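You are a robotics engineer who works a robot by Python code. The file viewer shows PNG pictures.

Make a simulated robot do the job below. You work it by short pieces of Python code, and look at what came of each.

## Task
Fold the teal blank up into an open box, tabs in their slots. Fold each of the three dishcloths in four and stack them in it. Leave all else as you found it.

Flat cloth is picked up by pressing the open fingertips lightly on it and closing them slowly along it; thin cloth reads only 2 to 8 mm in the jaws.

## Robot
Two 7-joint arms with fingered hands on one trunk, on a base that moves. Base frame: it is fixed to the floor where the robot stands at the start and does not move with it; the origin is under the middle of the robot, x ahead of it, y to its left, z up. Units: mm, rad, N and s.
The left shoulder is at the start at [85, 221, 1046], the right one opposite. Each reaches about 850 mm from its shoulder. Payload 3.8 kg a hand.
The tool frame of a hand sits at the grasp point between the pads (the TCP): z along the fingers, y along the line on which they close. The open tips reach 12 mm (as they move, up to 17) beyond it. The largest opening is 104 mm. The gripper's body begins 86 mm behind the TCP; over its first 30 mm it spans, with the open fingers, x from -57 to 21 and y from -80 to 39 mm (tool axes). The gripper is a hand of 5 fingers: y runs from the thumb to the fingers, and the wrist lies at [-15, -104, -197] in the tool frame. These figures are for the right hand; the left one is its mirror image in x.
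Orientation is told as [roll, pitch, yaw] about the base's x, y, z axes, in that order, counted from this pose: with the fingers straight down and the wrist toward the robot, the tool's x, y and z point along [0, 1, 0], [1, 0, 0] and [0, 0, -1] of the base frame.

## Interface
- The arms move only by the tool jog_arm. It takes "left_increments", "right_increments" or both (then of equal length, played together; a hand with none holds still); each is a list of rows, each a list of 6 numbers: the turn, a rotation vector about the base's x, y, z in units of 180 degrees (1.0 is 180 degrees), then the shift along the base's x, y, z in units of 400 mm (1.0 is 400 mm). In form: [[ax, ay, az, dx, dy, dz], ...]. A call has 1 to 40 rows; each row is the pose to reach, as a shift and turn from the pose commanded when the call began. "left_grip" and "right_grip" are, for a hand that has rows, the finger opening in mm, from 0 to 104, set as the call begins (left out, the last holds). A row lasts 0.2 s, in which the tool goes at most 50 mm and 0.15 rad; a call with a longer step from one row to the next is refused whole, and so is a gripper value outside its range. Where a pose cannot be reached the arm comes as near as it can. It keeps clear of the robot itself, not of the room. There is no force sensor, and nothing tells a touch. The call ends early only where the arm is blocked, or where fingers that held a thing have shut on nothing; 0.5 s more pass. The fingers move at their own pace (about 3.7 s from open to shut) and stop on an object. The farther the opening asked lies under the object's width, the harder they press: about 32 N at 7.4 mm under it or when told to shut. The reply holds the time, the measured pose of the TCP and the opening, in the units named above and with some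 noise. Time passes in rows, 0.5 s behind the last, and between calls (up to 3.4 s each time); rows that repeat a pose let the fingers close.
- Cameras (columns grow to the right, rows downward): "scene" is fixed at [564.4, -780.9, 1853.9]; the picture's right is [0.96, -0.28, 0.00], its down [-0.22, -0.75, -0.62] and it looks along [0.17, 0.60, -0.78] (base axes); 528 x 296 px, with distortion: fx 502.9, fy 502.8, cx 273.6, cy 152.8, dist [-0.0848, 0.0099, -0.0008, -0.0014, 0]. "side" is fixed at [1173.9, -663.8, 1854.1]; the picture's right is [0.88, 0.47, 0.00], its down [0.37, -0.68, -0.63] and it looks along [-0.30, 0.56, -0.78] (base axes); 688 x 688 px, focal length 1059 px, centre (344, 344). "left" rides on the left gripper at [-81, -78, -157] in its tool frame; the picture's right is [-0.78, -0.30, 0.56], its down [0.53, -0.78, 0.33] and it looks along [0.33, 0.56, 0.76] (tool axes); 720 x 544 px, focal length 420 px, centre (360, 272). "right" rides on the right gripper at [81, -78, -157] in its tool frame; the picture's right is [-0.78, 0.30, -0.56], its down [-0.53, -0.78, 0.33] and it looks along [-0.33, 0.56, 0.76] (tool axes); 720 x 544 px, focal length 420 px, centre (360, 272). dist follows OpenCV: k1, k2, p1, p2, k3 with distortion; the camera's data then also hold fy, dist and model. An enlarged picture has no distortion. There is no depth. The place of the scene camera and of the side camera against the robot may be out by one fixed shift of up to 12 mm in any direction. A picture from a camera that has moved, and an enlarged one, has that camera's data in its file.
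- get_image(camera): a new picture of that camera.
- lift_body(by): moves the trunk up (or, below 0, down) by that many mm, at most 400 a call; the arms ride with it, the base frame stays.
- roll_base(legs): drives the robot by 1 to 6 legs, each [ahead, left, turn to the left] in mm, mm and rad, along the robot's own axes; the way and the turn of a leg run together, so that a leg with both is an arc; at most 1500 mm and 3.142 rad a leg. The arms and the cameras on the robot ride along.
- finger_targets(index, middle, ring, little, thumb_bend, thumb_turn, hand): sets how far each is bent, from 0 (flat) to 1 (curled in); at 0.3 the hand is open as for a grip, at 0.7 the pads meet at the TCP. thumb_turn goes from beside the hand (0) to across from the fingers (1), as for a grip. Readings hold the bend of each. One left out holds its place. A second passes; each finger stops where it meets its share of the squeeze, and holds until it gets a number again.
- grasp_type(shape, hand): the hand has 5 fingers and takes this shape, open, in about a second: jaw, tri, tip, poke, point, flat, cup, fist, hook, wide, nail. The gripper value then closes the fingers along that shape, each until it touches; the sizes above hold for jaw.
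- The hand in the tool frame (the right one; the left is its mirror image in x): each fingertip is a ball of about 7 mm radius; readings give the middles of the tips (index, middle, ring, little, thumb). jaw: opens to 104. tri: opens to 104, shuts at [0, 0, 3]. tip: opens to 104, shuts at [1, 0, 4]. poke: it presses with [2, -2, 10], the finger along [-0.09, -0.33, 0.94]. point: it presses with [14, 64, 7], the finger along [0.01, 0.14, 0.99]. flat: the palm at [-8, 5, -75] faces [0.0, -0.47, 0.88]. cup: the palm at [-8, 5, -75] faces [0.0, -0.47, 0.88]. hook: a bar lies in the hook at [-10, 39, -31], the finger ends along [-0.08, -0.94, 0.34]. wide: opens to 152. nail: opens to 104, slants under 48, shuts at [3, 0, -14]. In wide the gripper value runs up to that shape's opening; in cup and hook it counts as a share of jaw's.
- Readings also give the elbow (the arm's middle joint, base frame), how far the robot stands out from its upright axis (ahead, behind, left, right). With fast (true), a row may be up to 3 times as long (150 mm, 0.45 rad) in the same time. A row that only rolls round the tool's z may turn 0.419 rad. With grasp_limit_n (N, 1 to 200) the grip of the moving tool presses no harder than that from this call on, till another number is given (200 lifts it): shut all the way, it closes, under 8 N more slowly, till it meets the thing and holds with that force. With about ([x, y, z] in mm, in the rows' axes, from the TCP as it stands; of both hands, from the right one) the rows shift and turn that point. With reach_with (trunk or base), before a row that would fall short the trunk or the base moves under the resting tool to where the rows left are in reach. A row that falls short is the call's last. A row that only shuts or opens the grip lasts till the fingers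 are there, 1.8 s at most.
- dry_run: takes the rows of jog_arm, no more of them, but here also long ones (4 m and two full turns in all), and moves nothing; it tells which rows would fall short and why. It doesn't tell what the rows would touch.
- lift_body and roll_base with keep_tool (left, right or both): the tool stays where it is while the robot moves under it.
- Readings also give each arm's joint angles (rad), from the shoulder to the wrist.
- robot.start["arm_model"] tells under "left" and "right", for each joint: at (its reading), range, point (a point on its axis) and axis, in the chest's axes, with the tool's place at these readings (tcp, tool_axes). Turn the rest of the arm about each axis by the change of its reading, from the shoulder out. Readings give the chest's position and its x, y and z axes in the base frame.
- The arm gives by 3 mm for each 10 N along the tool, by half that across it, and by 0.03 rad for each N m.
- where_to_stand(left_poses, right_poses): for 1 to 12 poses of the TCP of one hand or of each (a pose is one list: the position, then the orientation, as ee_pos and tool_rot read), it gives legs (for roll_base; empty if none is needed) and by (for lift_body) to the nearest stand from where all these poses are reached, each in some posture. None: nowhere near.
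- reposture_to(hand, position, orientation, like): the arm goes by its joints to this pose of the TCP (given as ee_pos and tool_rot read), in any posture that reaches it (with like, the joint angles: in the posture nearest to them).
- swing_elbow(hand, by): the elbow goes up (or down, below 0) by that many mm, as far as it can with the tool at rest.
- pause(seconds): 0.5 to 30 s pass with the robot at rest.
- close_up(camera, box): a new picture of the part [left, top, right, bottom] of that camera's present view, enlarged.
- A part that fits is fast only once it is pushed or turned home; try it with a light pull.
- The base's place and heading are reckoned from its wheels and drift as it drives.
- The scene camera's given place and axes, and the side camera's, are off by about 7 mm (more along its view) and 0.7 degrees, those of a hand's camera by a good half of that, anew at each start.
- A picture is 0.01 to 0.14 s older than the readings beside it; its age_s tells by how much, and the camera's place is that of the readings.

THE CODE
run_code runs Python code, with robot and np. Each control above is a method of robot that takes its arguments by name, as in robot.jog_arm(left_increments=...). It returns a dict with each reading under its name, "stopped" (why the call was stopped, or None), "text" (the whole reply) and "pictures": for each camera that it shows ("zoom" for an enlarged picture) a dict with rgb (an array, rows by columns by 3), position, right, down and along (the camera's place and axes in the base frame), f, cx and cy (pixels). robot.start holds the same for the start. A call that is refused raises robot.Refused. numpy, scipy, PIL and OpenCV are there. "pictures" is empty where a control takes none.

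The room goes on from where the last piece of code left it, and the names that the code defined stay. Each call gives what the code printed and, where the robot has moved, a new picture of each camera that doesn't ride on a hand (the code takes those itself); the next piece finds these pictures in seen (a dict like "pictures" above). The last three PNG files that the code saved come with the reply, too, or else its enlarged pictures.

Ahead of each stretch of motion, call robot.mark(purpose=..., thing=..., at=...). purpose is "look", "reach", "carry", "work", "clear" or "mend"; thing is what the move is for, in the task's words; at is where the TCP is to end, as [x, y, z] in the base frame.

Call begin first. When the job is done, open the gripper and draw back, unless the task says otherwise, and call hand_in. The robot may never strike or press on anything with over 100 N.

Request:
begin()

```text
The code runs in /workdir/runs/start0.
time_s: 0.0
left_ee_pos: [438.3, 133.0, 974.2]
left_tool_rot: [0.002, 0.009, -0.001]
left_width: 103.8
left_shape: jaw
left_bend: [0.3, 0.3, 0.3, 0.3, 0.3, 0.97]
left_fingertips: [[-6.7, 58.4, 2.9], [10.9, 59.2, 4.6], [28.0, 60.3, -0.2], [43.0, 56.8, -18.9], [0.0, -59.4, 1.8]]
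left_joint angles: [1.756, 0.958, -1.019, 2.37, 1.246, -1.801, 1.26]
left_elbow: [274.0, 445.9, 1046.1]
right_ee_pos: [452.7, -202.9, 1000.7]
right_tool_rot: [0.002, -0.007, 0.002]
right_width: 103.8
right_shape: jaw
right_bend: [0.3, 0.3, 0.3, 0.3, 0.3, 0.97]
right_fingertips: [[6.1, 58.3, 3.0], [-11.6, 58.5, 4.5], [-27.6, 58.8, -0.1], [-43.0, 56.8, -19.4], [-0.7, -59.5, 2.3]]
right_joint angles: [0.106, 2.068, 0.627, 2.325, 1.658, -1.162, 1.07]
right_elbow: [133.2, -469.3, 1195.1]
trunk travel left (down, up): [-137.0, 320.0]
robot x, y, heading: [-1.7, -2.9, -0.002]
stands out: [530.0, 320.0, 510.0, 550.0]
chest position: [46.7, 0.1, 1056.6]
chest axes: [[0.9646, 0.0, -0.2638], [0.0, 1.0, 0.0], [0.2638, 0.0, 0.9646]]
at 0 s; pictures: scene, side
```

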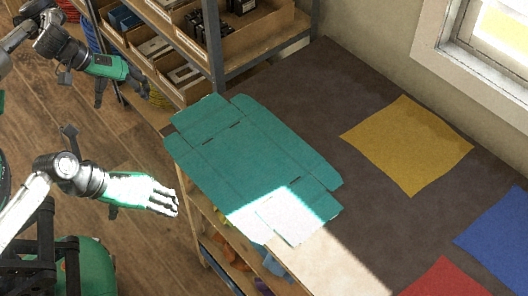

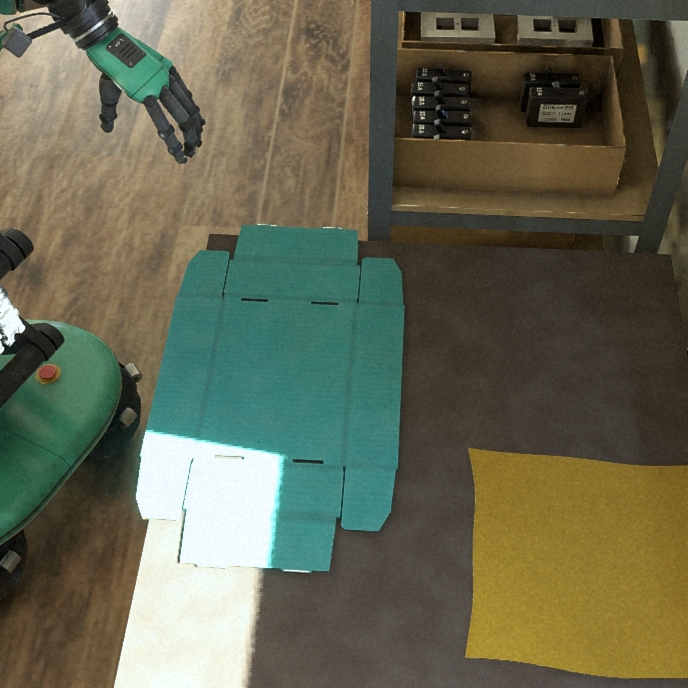

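```python
import numpy as np, cv2
from PIL import Image
s=robot.start
print(s.keys())
for k,v in s['pictures'].items():
    print(k,{a:b for a,b in v.items() if a!='rgb'})
print(s['arm_model'])
print(s['text'])
def save(p,name,scale=1):
    im=Image.fromarray(np.asarray(p['rgb']).astype(np.uint8))
    if scale!=1: im=im.resize((int(im.width*scale),int(im.height*scale)),Image.LANCZOS)
    im.save(name)
L=robot.get_image(camera='left'); R=robot.get_image(camera='right')
print(L.keys(), L['pictures'].keys())
save(L['pictures']['left'],'l.png'); save(R['pictures']['right'],'r.png')
save(s['pictures']['scene'],'s.png',2.5)
```

```text
dict_keys(['stopped', 'text', 'time_s', 'left_ee_pos', 'left_tool_rot', 'left_width', 'left_shape', 'left_bend', 'left_fingertips', 'left_joint angles', 'left_elbow', 'right_ee_pos', 'right_tool_rot', 'right_width', 'right_shape', 'right_bend', 'right_fingertips', 'right_joint angles', 'right_elbow', 'trunk travel left (down, up)', 'robot x, y, heading', 'stands out', 'chest position', 'chest axes', 'pictures', 'arm_model'])
scene {'position': array([ 564.4, -780.9, 1853.9]), 'right': array([ 0.9605, -0.2784,  0.    ]), 'down': array([-0.2183, -0.753 , -0.6207]), 'along': array([ 0.1728,  0.5962, -0.784 ]), 'f': 502.9, 'cx': 273.6, 'cy': 152.8, 'fy': 502.8, 'dist': array([-0.0848,  0.0099, -0.0008, -0.0014,  0.    ]), 'model': 'radial', 'age_s': 0.017}
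right {'position': array([ 374.2, -122.5, 1157. ]), 'right': array([ 0.294 , -0.7769,  0.5567]), 'down': array([-0.7723, -0.5363, -0.3405]), 'along': array([ 0.5631, -0.3299, -0.7577]), 'f': 420.2, 'cx': 360.0, 'cy': 272.0, 'age_s': 0.02}
left {'position': array([ 361.4,   52.1, 1131.9]), 'right': array([-0.2998, -0.7745, -0.557 ]), 'down': array([-0.7795,  0.5354, -0.3251]), 'along': array([ 0.55  ,  0.3367, -0.7643]), 'f': 420.2, 'cx': 360.0, 'cy': 272.0, 'age_s': 0.015}
side {'position': array([1173.9, -663.8, 1854.1]), 'right': array([0.8804, 0.4742, 0.    ]), 'down': array([ 0.3676, -0.6824, -0.6318]), 'along': array([-0.2996,  0.5563, -0.7751]), 'f': 1059.2, 'cx': 344.0, 'cy': 344.0, 'age_s': 0.048}
{'left': {'at': [1.75545, 0.95836, -1.01857, 2.37086, 1.24686, -1.80048, 1.25978], 'range': [[-1.15192, 2.96706], [-0.40143, 2.56563], [-2.56563, 2.56563], [0.03491, 2.51327], [-2.86234, 2.86234], [-2.00713, 2.00713], [-3.00197, 3.00197]], 'point': [[39.7, 152.1, 0.2], [39.7, 221.1, 0.2], [89.2, 292.8, 9.5], [222.1, 445.6, 50.1], [246.7, 354.7, 105.0], [247.7, 147.7, 188.1], [290.9, 147.7, 154.1]], 'axis': [[0.0, -1.0, 0.0], [-0.1838, 0.0, 0.983], [-0.5651, -0.8182, -0.1057], [0.5784, -0.3016, -0.758], [-0.0045, 0.928, -0.3726], [-0.5892, -0.3035, -0.7488], [-0.7858, -0.0008, 0.6185]], 'slides': [False, False, False, False, False, False, False], 'tcp': [399.0, 133.0, 24.1], 'tool_axes': [[0.001, 1.0, 0.0026], [0.9669, -0.0017, 0.2553], [0.2553, 0.0023, -0.9669]]}, 'right': {'at': [0.10594, 2.06856, 0.62605, 2.32495, 1.65736, -1.16152, 1.06989], 'range': [[-1.15192, 2.96706], [-0.40143, 2.56563], [-2.56563, 2.56563], [0.03491, 2.51327], [-2.86234, 2.86234], [-2.00713, 2.00713], [-3.00197, 3.00197]], 'point': [[39.7, -152.1, 0.2], [39.7, -221.1, 0.2], [35.2, -298.1, 41.8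], [47.1, -469.4, 156.5], [122.3, -398.1, 190.5], [252.1, -218.5, 215.2], [295.9, -218.3, 181.9]], 'axis': [[0.0, -1.0, 0.0], [-0.9944, 0.0, -0.1061], [-0.0507, -0.8786, 0.4748], [-0.6582, 0.3869, 0.6458], [0.5821, 0.8055, 0.1107], [0.5325, -0.4806, 0.6968], [0.7954, 0.0025, -0.6061]], 'slides': [False, False, False, False, False, False, False], 'tcp': [406.0, -202.9, 53.6], 'tool_axes': [[-0.0017, 1.0, 0.0018], [0.9627, 0.0011, 0.2705], [0.2705, 0.0022, -0.9627]]}}
time_s: 0.0
left_ee_pos: [438.3, 133.0, 974.2]
left_tool_rot: [0.002, 0.009, -0.001]
left_width: 103.8
left_shape: jaw
left_bend: [0.3, 0.3, 0.3, 0.3, 0.3, 0.97]
left_fingertips: [[-6.7, 58.4, 2.9], [10.9, 59.2, 4.6], [28.0, 60.3, -0.2], [43.0, 56.8, -18.9], [0.0, -59.4, 1.8]]
left_joint angles: [1.756, 0.958, -1.019, 2.37, 1.246, -1.801, 1.26]
left_elbow: [274.0, 445.9, 1046.1]
right_ee_pos: [452.7, -202.9, 1000.7]
right_tool_rot: [0.002, -0.007, 0.002]
right_width: 103.8
right_shape: jaw
right_bend: [0.3, 0.3, 0.3, 0.3, 0.3, 0.97]
right_fingertips: [[6.1, 58.3, 3.0], [-11.6, 58.5, 4.5], [-27.6, 58.8, -0.1], [-43.0, 56.8, -19.4], [-0.7, -59.5, 2.3]]
right_joint angles: [0.106, 2.068, 0.627, 2.325, 1.658, -1.162, 1.07]
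right_elbow: [133.2, -469.3, 1195.1]
trunk travel left (down, up): [-137.0, 320.0]
robot x, y, heading: [-1.7, -2.9, -0.002]
stands out: [530.0, 320.0, 510.0, 550.0]
chest position: [46.7, 0.1, 1056.6]
chest axes: [[0.9646, 0.0, -0.2638], [0.0, 1.0, 0.0], [0.2638, 0.0, 0.9646]]
dict_keys(['stopped', 'text', 'taken', 'pictures']) dict_keys(['left'])
at 0 s; pictures: l.png, r.png, s.png
```

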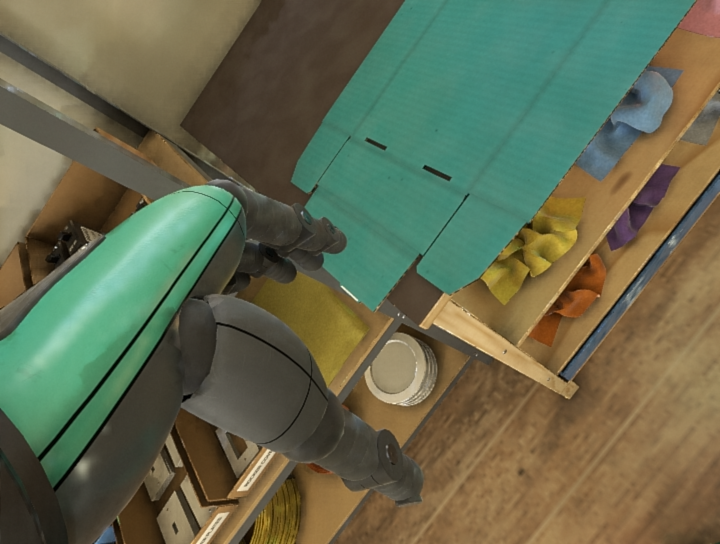

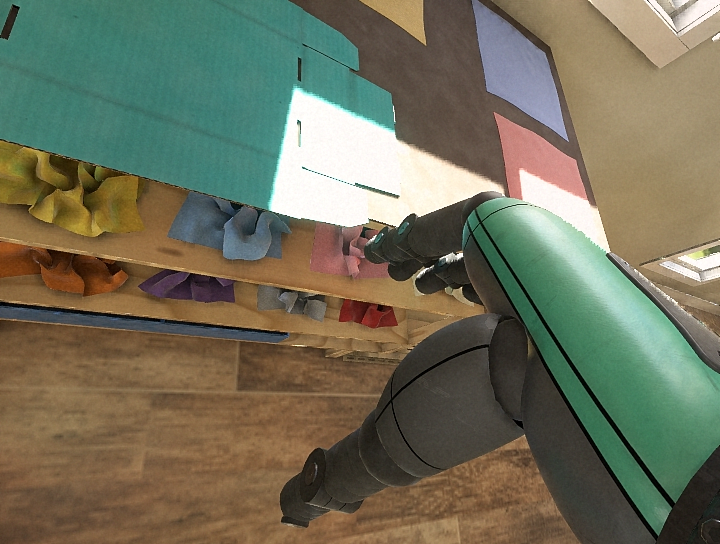

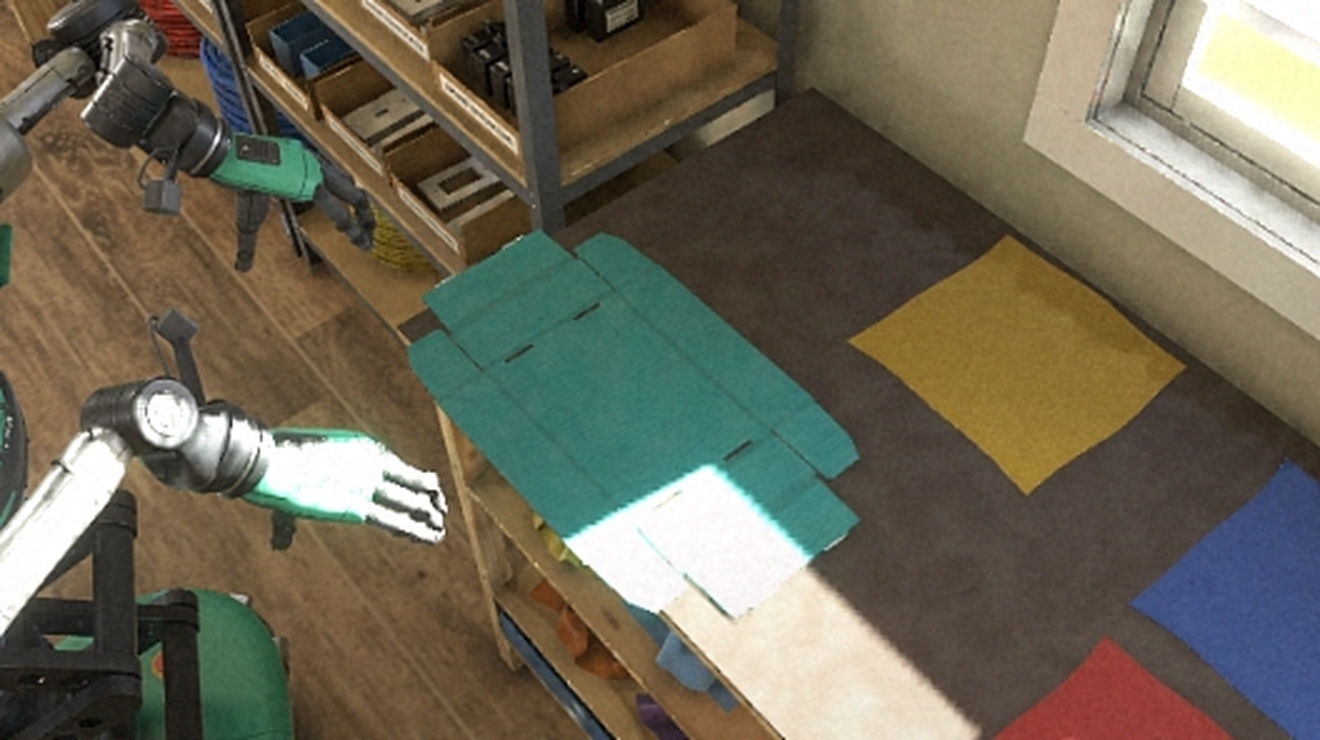

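```python
z1=robot.close_up(camera='side',box=[120,200,420,400])
z2=robot.close_up(camera='side',box=[120,400,420,600])
for z in (z1,z2):
    print({a:b for a,b in z['pictures']['zoom'].items() if a!='rgb'}, z['pictures']['zoom']['rgb'].shape)
save(z1['pictures']['zoom'],'z1.png'); save(z2['pictures']['zoom'],'z2.png')
z3=robot.close_up(camera='scene',box=[150,80,360,260])
save(z3['pictures']['zoom'],'z3.png')
print({a:b for a,b in z3['pictures']['zoom'].items() if a!='rgb'}, z3['pictures']['zoom']['rgb'].shape)
```

```text
{'position': array([1173.9, -663.8, 1854.1]), 'right': array([0.8804, 0.4742, 0.    ]), 'down': array([ 0.3676, -0.6824, -0.6318]), 'along': array([-0.2996,  0.5563, -0.7751]), 'f': 2429.0, 'cx': 513.7, 'cy': 444.9, 'age_s': 0.048} (688, 688, 3)
{'position': array([1173.9, -663.8, 1854.1]), 'right': array([0.8804, 0.4742, 0.    ]), 'down': array([ 0.3676, -0.6824, -0.6318]), 'along': array([-0.2996,  0.5563, -0.7751]), 'f': 2429.0, 'cx': 513.7, 'cy': -13.8, 'age_s': 0.048} (688, 688, 3)
{'position': array([ 564.4, -780.9, 1853.9]), 'right': array([ 0.9605, -0.2784,  0.    ]), 'down': array([-0.2183, -0.753 , -0.6207]), 'along': array([ 0.1728,  0.5962, -0.784 ]), 'f': 821.2, 'cx': 294.5, 'cy': 119.4, 'age_s': 0.017} (296, 528, 3)
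at 0 s; pictures: z1.png, z2.png, z3.png
```

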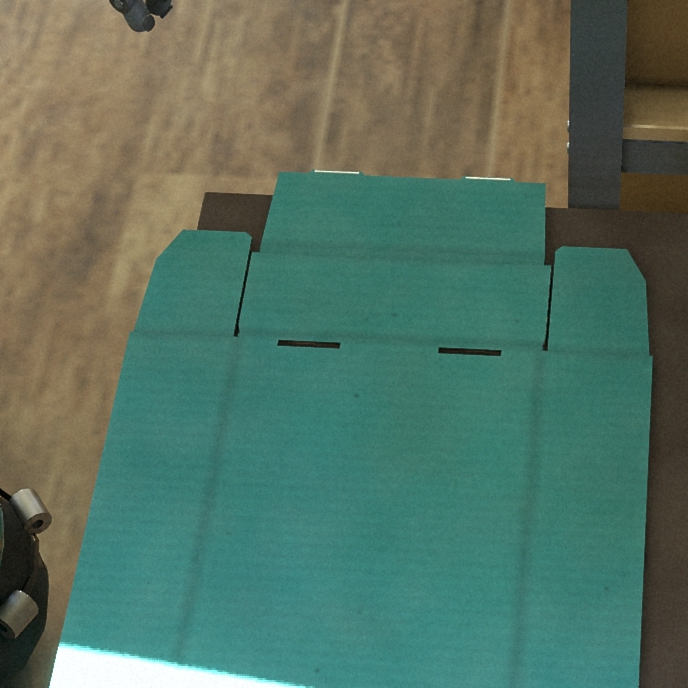

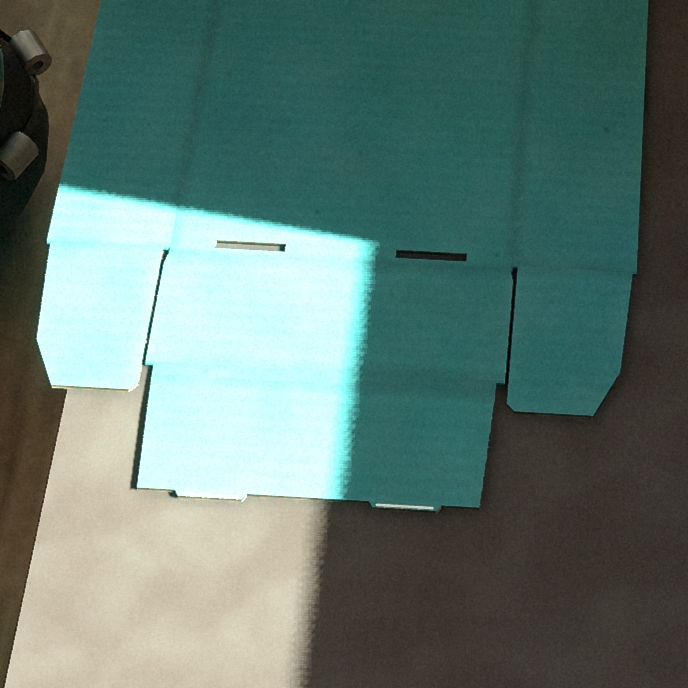

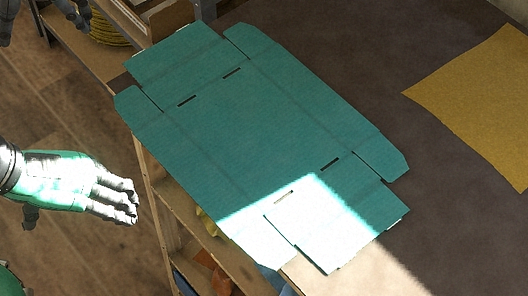

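```python
def ray(p,u,v):
    f=p['f']; fy=p.get('fy',f)
    x=(u-p['cx'])/f; y=(v-p['cy'])/fy
    if 'dist' in p and p['dist'] is not None:
        K=np.array([[f,0,p['cx']],[0,fy,p['cy']],[0,0,1]])
        q=cv2.undistortPoints(np.array([[[u,v]]],float),K,np.array(p['dist'],float))[0,0]
        x,y=q
    d=np.array(p['right'])*x+np.array(p['down'])*y+np.array(p['along'])
    return np.array(p['position'],float), d/np.linalg.norm(d)
def onz(p,u,v,z):
    o,d=ray(p,u,v); return o+d*(z-o[2])/d[2]
def tri(obs):
    A=np.zeros((3,3));b=np.zeros(3);rs=[]
    for p,u,v in obs:
        o,d=ray(p,u,v); M=np.eye(3)-np.outer(d,d); A+=M;b+=M@o; rs.append((o,M))
    X=np.linalg.solve(A,b)
    return X,[round(float(np.linalg.norm(M@(X-o))),1) for o,M in rs]
def proj(p,X):
    X=np.atleast_2d(np.array(X,float))-np.array(p['position'])
    z=X@np.array(p['along']); x=X@np.array(p['right'])/z; y=X@np.array(p['down'])/z
    if 'dist' in p and p['dist'] is not None:
        k1,k2,p1,p2,k3=p['dist']; r2=x*x+y*y; c=1+k1*r2+k2*r2*r2+k3*r2**3
        x,y=x*c+2*p1*x*y+p2*(r2+2*x*x), y*c+p1*(r2+2*y*y)+2*p2*x*y
    return np.stack([p['cx']+p['f']*x,p['cy']+p.get('fy',p['f'])*y],1)
np.set_printoptions(precision=1,suppress=True)
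Z1=z1['pictures']['zoom'];Z2=z2['pictures']['zoom'];Z3=z3['pictures']['zoom'];PL=L['pictures']['left'];PR=R['pictures']['right']
# slots
print(tri([(Z1,309,344),(Z3,187,100),(PL,437,173)]))
print(tri([(Z1,470,352),(Z3,232,73),(PL,376,144)]))
print(tri([(Z2,251,246),(Z3,283,197),(PR,299.5,133)]))
print(tri([(Z2,431,256),(Z3,330,164),(PR,299.5,69)]))
print(tri([(Z1,309,344),(Z3,187,100)]),tri([(Z1,309,344),(PL,437,173)]),tri([(Z1,309,344),(PL,437,173),(PR,9,22)]))
print(tri([(PL,437,173),(PR,9,22)]))
```

```text
(array([634.2,  85.4, 821.3]), [3.7, 5.1, 7.5])
(array([718.6, 123.3, 821.1]), [3.0, 4.4, 6.6])
(array([ 735.5, -136.6,  822. ]), [3.6, 3.3, 5.1])
(array([820.1, -98.8, 823. ]), [2.1, 2.4, 3.6])
(array([634.9,  91.9, 818.5]), [2.0, 2.0]) (array([634.8,  83.8, 818.2]), [5.2, 5.2]) (array([633.4,  85.8, 818.3]), [4.3, 6.6, 3.6])
(array([617.8,  78.1, 835.3]), [1.2, 1.2])
at 0 s; pictures: none, as the robot has not moved
```

```python
SC=s['pictures']['scene']; SD=s['pictures']['side']
def topview(p,z,x0,x1,y0,y1,res=1.0):
    # image: up = +x, left = +y
    xs=np.arange(x1,x0,-res); ys=np.arange(y1,y0,-res)
    X,Y=np.meshgrid(xs,ys,indexing='ij')
    P=np.stack([X.ravel(),Y.ravel(),np.full(X.size,z)],1)
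    uv=proj(p,P).astype(np.float32)
    dep=(P-np.array(p['position']))@np.array(p['along'])
    uv[dep<10]=-100
    im=cv2.remap(np.asarray(p['rgb']).astype(np.uint8),uv[:,0].reshape(X.shape),uv[:,1].reshape(X.shape),cv2.INTER_LINEAR)
    return im
def grid(im,x0,x1,y0,y1,res,step=100):
    im=im.copy()
    for x in range(int(np.ceil(x0/step))*step,int(x1),step):
        r=int((x1-x)/res); cv2.line(im,(0,r),(im.shape[1],r),(255,255,0),1); cv2.putText(im,str(x),(2,r-2),0,0.4,(255,255,255),1)
    for y in range(int(np.ceil(y0/step))*step,int(y1),step):
        c=int((y1-y)/res); cv2.line(im,(c,0),(c,im.shape[0]),(255,255,0),1); cv2.putText(im,str(y),(c+2,12),0,0.4,(255,255,255),1)
    return im
B=(400,1700,-1000,600)
for n,p in (('a',SC),('b',SD),('c',PR)):
    Image.fromarray(grid(topview(p,820,*B,res=1.6),*B,1.6)).save(n+'.png')
pts1={'innerL1':(279,172),'innerL2':(545,183),'tabL1a':(313,170),'tabL1b':(361,172),'tabL2a':(465,177),'tabL2b':(511,179),'outerL1':(252,252),'outerL2':(552,265),'baseL1':(238,336),'baseL2':(546,350),'wallL1':(130,332),'wallL2':(653,356),'earL1a':(184,230),'earL1b':(248,232),'earL1c':(156,258),'earL2a':(560,247),'earL2b':(627,249),'earL2c':(645,279),'table':(205,192),'table2':(660,213),'slot1a':(278,343),'slot1b':(340,345),'slot2a':(439,351),'slot2b':(501,353)}
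pts2={'innerR1':(137,488),'innerR2':(481,507),'outerR1':(146,365),'outerR2':(505,384),'baseR1':(167,250),'baseR2':(515,268),'wallR1':(47,243),'wallR2':(637,274),'earR1a':(52,386),'earR1b':(130,389),'earR2a':(514,411),'earR2b':(594,415),'slot3a':(216,244),'slot3b':(285,248),'slot4a':(396,254),'slot4b':(466,258),'tableN':(66,391),'tableN2':(6,686)}
W={}
for k,(u,v) in pts1.items(): W[k]=onz(Z1,u,v,822)
for k,(u,v) in pts2.items(): W[k]=onz(Z2,u,v,822)
c=(W['baseL1']+W['baseL2']+W['baseR1']+W['baseR2'])/4
ev=(W['baseL1']+W['baseL2']-W['baseR1']-W['baseR2']); ev/=np.linalg.norm(ev); eu=np.cross(ev,[0,0,1])
print(c,np.degrees(np.arctan2(eu[1],eu[0])))
for k,v in W.items(): print(k,v,np.array([(v-c)@eu,(v-c)@ev]))
```

```text
[730.4  -5.  822. ] 24.284202788100508
innerL1 [549.5 196.8 822. ] [-81.8 258.4]
innerL2 [695.2 264.7 822. ] [ 78.9 260.3]
tabL1a [566.7 208.  822. ] [-61.6 261.6]
tabL1b [593.1 220.3 822. ] [-32.5 261.9]
tabL2a [650.4 246.3 822. ] [ 30.5 262. ]
tabL2b [675.6 258.  822. ] [ 58.2 262.3]
outerL1 [570.7 132.6 822. ] [-88.9 191.2]
outerL2 [730.4 206.8 822. ] [ 87.1 193.1]
baseL1 [598.9  72.9 822. ] [-87.7 125.1]
baseL2 [758.2 146.7 822. ] [ 87.7 126.8]
wallL1 [543.1  46.3 822. ] [-149.6  123.9]
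wallL2 [813.5 171.3 822. ] [148.3 126.6]
earL1a [525.8 128.8 822. ] [-131.4  206.1]
earL1b [560.  145.3 822. ] [-93.5 207.2]
earL1c [523.9 101.9 822. ] [-144.2  182.4]
earL2a [727.8 221.8 822. ] [ 91.  207.9]
earL2b [763.2 239.  822. ] [130.3 209. ]
earL2c [783.1 222.5 822. ] [141.7 185.7]
table [519.5 161.3 822. ] [-123.8  238.4]
table2 [767.2 274.8 822. ] [148.6 239.9]
slot1a [621.8  79.2 822. ] [-64.3 121.5]
slot1b [653.6  94.6 822. ] [-29.1 122.4]
slot2a [705.2 117.3 822. ] [ 27.4 121.8]
slot2b [736.8 132.6 822. ] [ 62.5 122.8]
innerR1 [ 763.4 -274.3  822. ] [ -80.6 -259. ]
innerR2 [ 910.2 -206.3  822. ] [  81.1 -257.4]
outerR1 [ 730.2 -217.1  822. ] [ -87.4 -193.2]
outerR2 [ 889.  -143.6  822. ] [  87.6 -191.5]
baseR1 [ 702.5 -156.7  822. ] [ -87.8 -126.8]
baseR2 [861.9 -83.  822. ] [  87.8 -125.2]
wallR1 [ 646.9 -182.   822. ] [-148.9 -126.9]
wallR2 [917.3 -57.2 822. ] [ 148.9 -124.4]
earR1a [ 696.7 -248.4  822. ] [-130.8 -207.9]
earR1b [ 730.8 -231.9  822. ] [ -92.9 -206.9]
earR2a [ 899.8 -154.5  822. ] [  93.  -205.9]
earR2b [ 934.6 -138.2  822. ] [ 131.3 -205.4]
slot3a [ 722.3 -142.   822. ] [ -63.7 -121.5]
slot3b [ 754.2 -127.5  822. ] [ -28.7 -121.5]
slot4a [ 805.3 -104.1  822. ] [  27.5 -121.1]
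slot4b [837.4 -89.5 822. ] [  62.8 -121. ]
tableN [ 704.3 -247.4  822. ] [-123.5 -210.2]
tableN2 [ 766.6 -382.8  822. ] [-122.3 -359.2]
at 0 s; pictures: a.png, b.png, c.png
```

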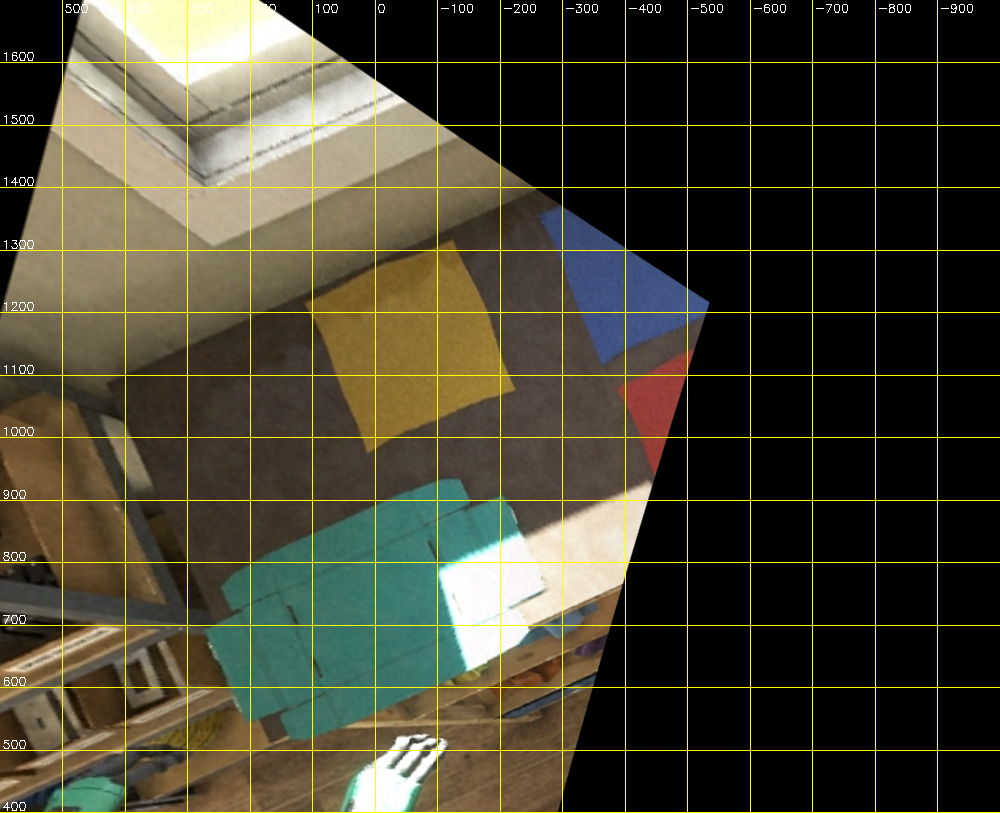

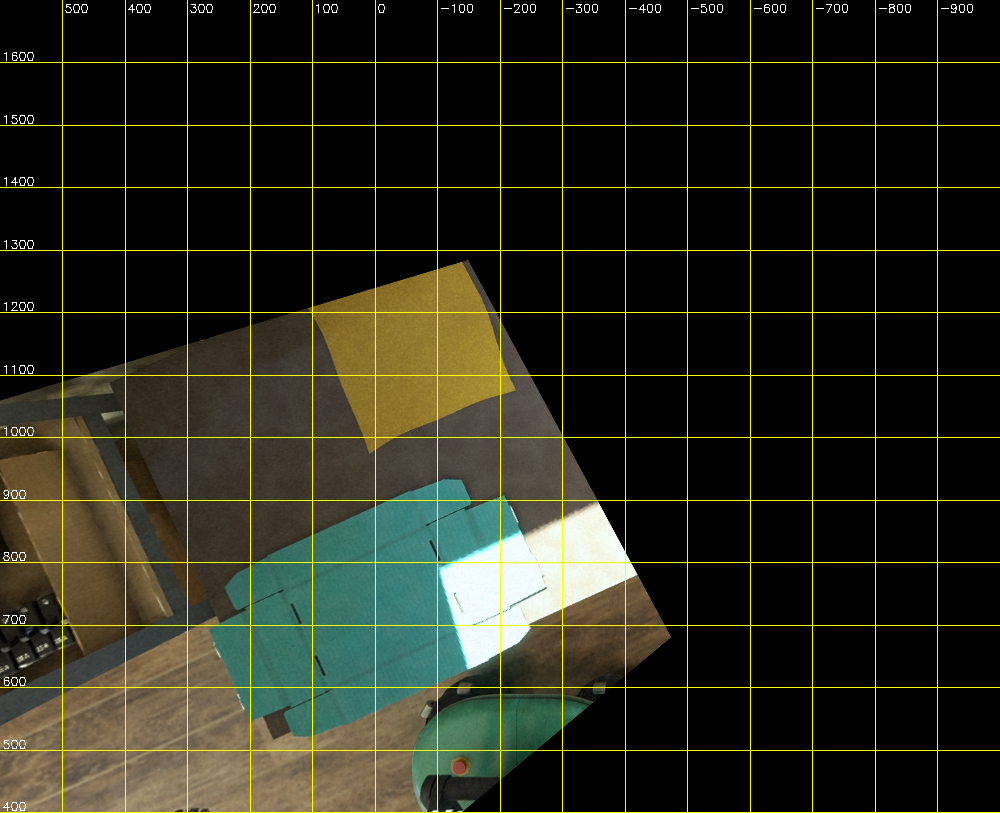

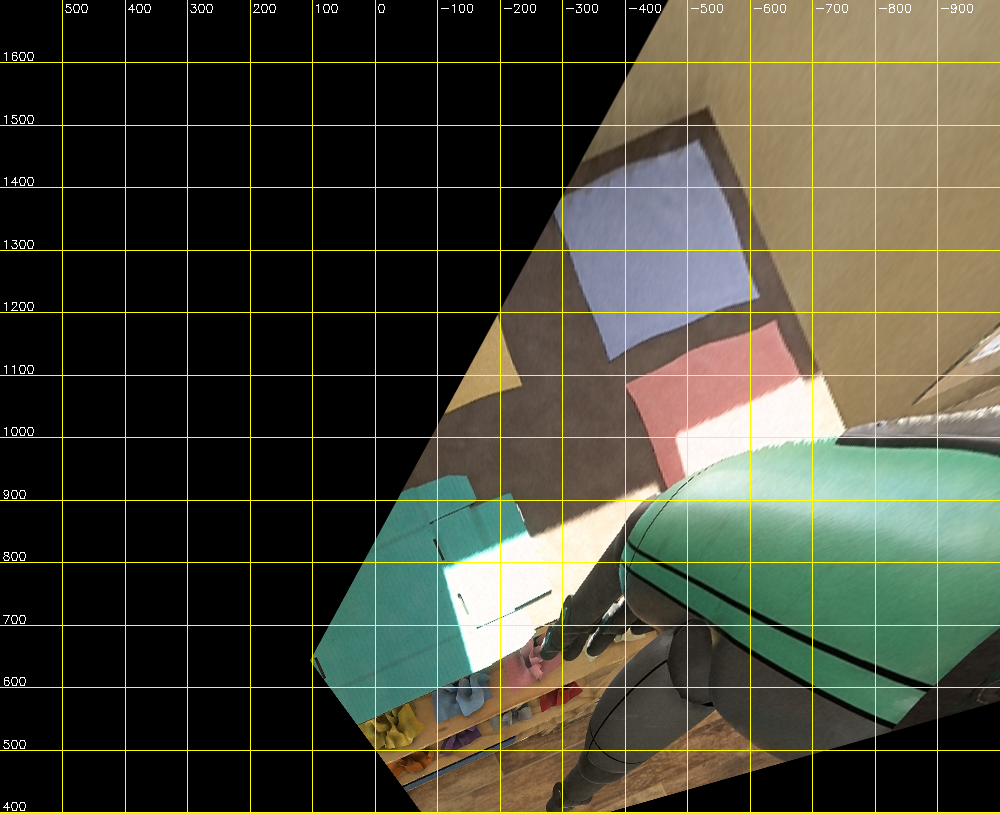

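```python
za=robot.close_up(camera='side',box=[260,480,400,600]); save(za['pictures']['zoom'],'z1.png',1.4)
zb=robot.close_up(camera='left',box=[280,120,520,340]); save(zb['pictures']['zoom'],'z2.png',1.4)
zc=robot.close_up(camera='right',box=[260,20,440,240]); save(zc['pictures']['zoom'],'z3.png',1.4)
```

```text
at 0 s; pictures: z1.png, z2.png, z3.png
```

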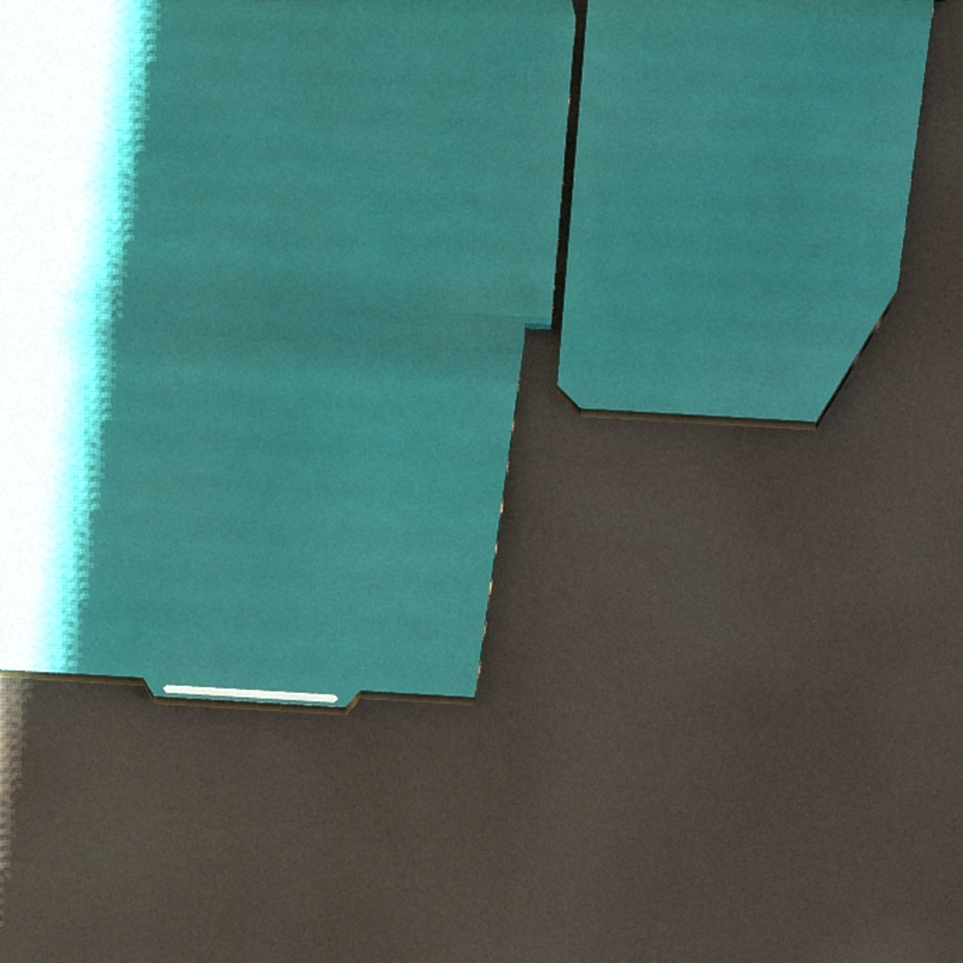

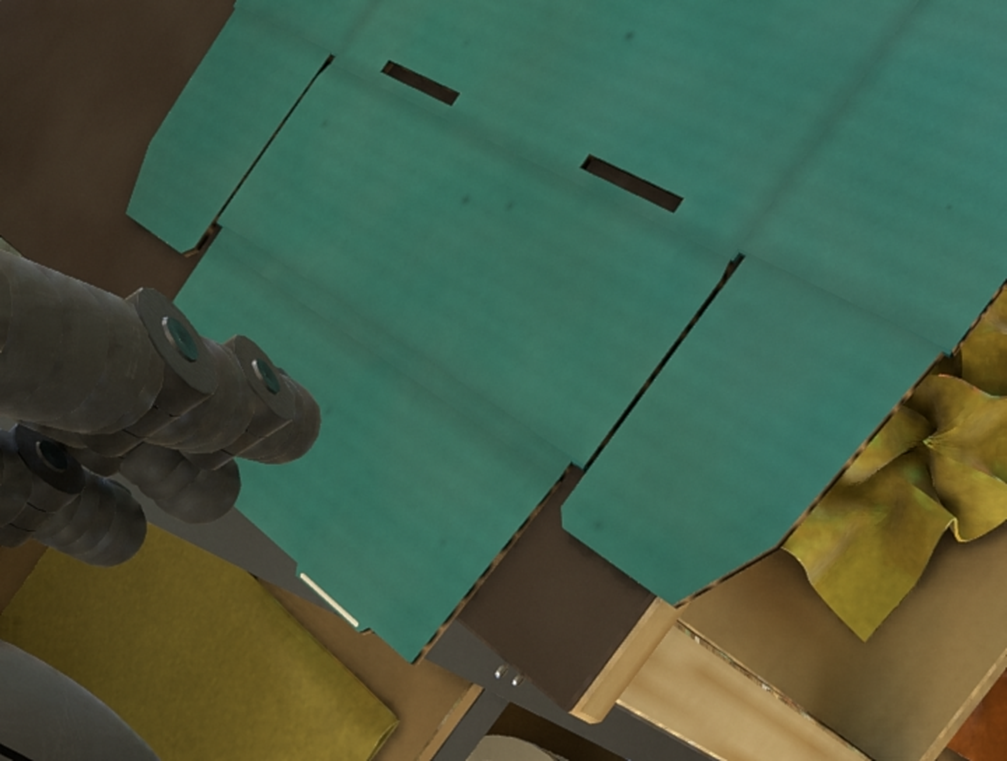

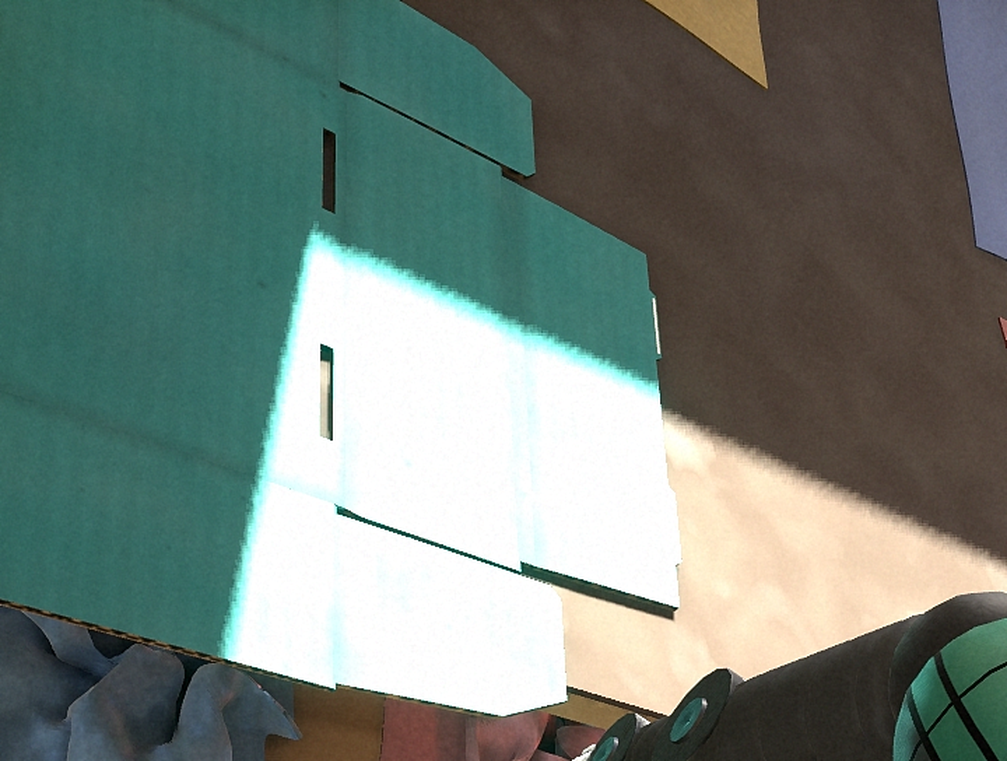

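```python
from scipy.spatial.transform import Rotation as Rot, Slerp
from scipy.optimize import least_squares
R0=np.array([[0,1,0],[1,0,0],[0,0,-1.]]).T
def rpy2R(r): return Rot.from_euler('xyz',r).as_matrix()@R0
def R2rpy(M): return Rot.from_matrix(M@R0.T).as_euler('xyz')
def tips(st,h):
    return np.array(st[h+'_ee_pos'])+np.array(st[h+'_fingertips'])@rpy2R(st[h+'_tool_rot']).T
def draw(p,P,scale=1,col=(255,0,0),rad=None,im=None):
    if im is None:
        im=np.asarray(p['rgb']).astype(np.uint8).copy()
        if scale!=1: im=cv2.resize(im,None,fx=scale,fy=scale,interpolation=cv2.INTER_CUBIC)
    P=np.atleast_2d(P)
    for X,(u,v) in zip(P,proj(p,P)):
        d=(X-p['position'])@p['along']
        if d<5 or abs(u)>5000 or abs(v)>5000: continue
        r=2 if rad is None else int(round(rad*p['f']/d*scale))
        cv2.circle(im,(int(round(u*scale)),int(round(v*scale))),r,col,1)
    return im
zz=robot.close_up(camera='side',box=[80,40,230,190])['pictures']['zoom']
Image.fromarray(draw(zz,tips(s,'left'),rad=7)).save('z1.png')
zy=robot.close_up(camera='scene',box=[70,40,220,240])['pictures']['zoom']
Image.fromarray(draw(zy,np.vstack([tips(s,'left'),tips(s,'right')]),scale=2.5,rad=7)).save('z2.png')
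Image.fromarray(np.hstack([draw(PL,tips(s,'left'),rad=7),draw(PR,tips(s,'right'),rad=7)])).save('z3.png')
AM=s['arm_model']
def fk(h,q):
    m=AM[h]; Rm=np.eye(3); t=np.zeros(3); pts=[]
    for i in range(7):
        a=np.array(m['axis'][i]);a=a/np.linalg.norm(a); p=np.array(m['point'][i])
        pts.append(Rm@p+t)
        Ri=Rot.from_rotvec(a*(q[i]-m['at'][i])).as_matrix()
        t=t+Rm@(p-Ri@p); Rm=Rm@Ri
    return Rm@np.array(m['tcp'])+t, Rm@np.array(m['tool_axes']).T, np.array(pts)
print(fk('left',s['left_joint angles'])[0])
import inspect
print([a for a in dir(robot) if not a.startswith('_')])
```

```text
[399.3 133.1  24.3]
['Refused', 'start']
at 0 s; pictures: z1.png, z2.png, z3.png
```

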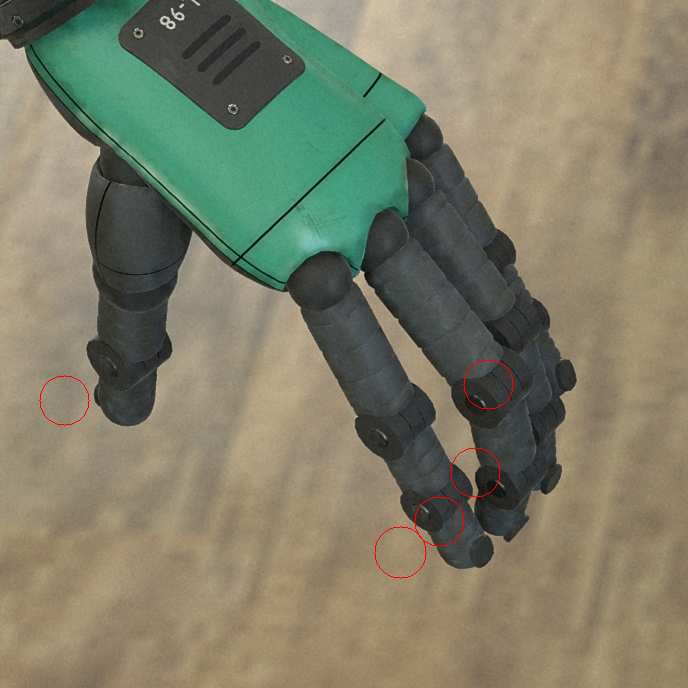

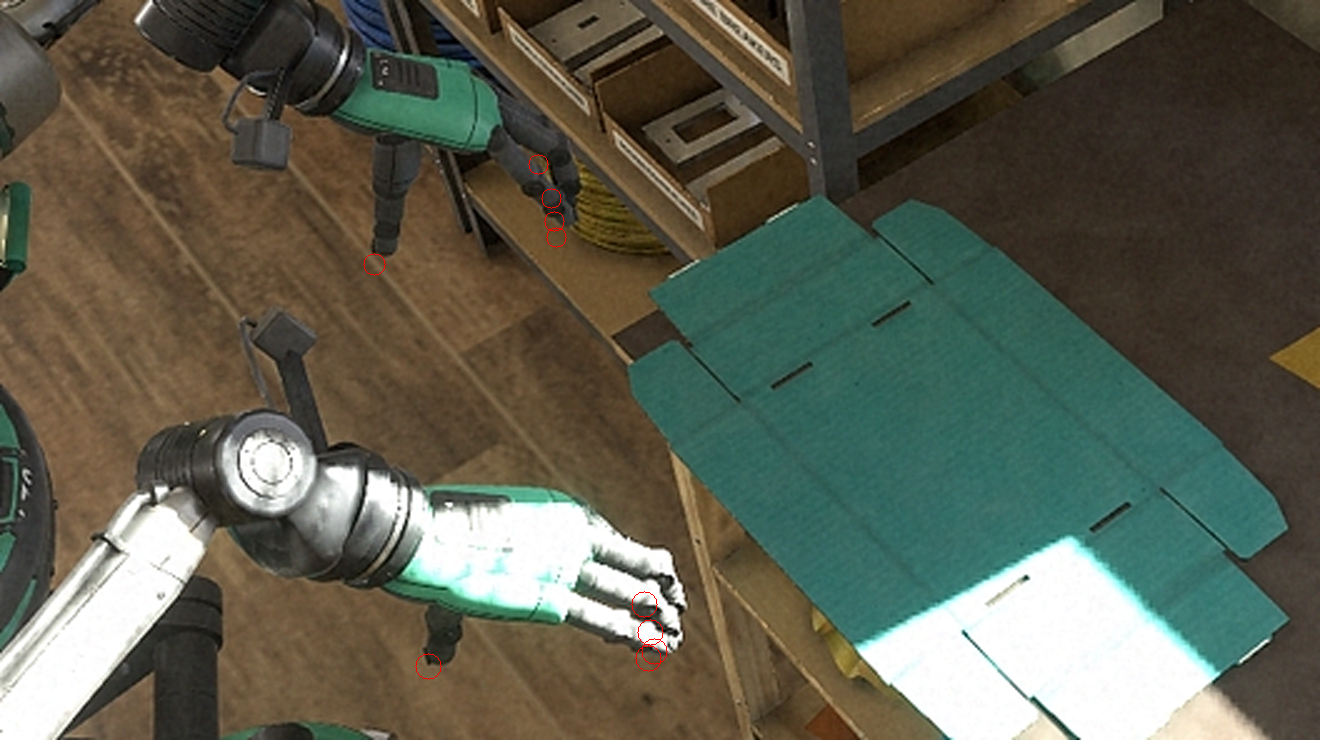

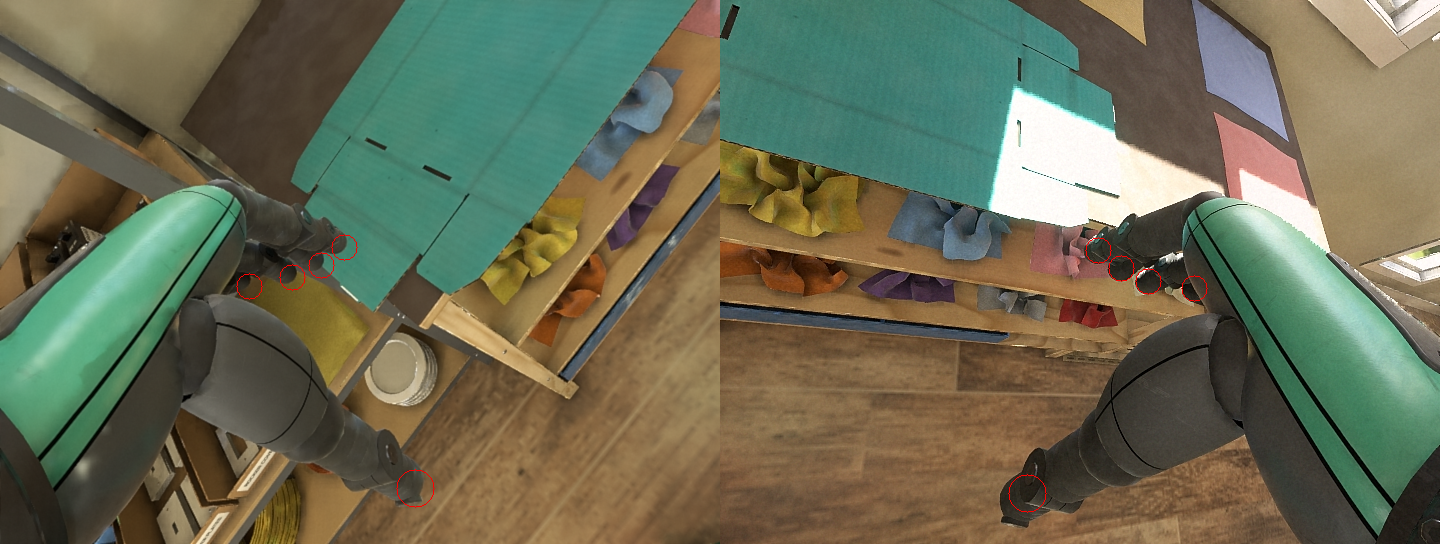

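```python
def cu(cam,box): return robot.close_up(camera=cam,box=[int(b) for b in box])['pictures']['zoom']
a1=cu('left',[220,190,380,310]); a2=cu('left',[320,410,480,530]); a3=cu('right',[350,200,510,320]); a4=cu('right',[240,420,400,540])
Image.fromarray(np.vstack([np.hstack([draw(a1,tips(s,'left'),rad=7),draw(a2,tips(s,'left'),rad=7)]),np.hstack([draw(a3,tips(s,'right'),rad=7),draw(a4,tips(s,'right'),rad=7)])])).save('z1.png')
for a,h in ((a1,'left'),(a2,'left'),(a3,'right'),(a4,'right')): print(proj(a,tips(s,h)))
```

```text
[[ 560.1  257.5]
 [ 456.1  338. ]
 [ 326.   392.6]
 [ 131.3  432.1]
 [ 875.9 1342.8]]
[[ 110.1 -732.5]
 [   6.1 -652. ]
 [-124.  -597.4]
 [-318.7 -557.9]
 [ 425.9  352.8]]
[[ 125.1  225.7]
 [ 229.7  309.9]
 [ 351.4  365.6]
 [ 555.9  396.3]
 [-192.4 1319.5]]
[[ 620.1 -764.3]
 [ 724.7 -680.1]
 [ 846.4 -624.4]
 [1050.9 -593.7]
 [ 302.6  329.5]]
at 0 s; pictures: z1.png
```

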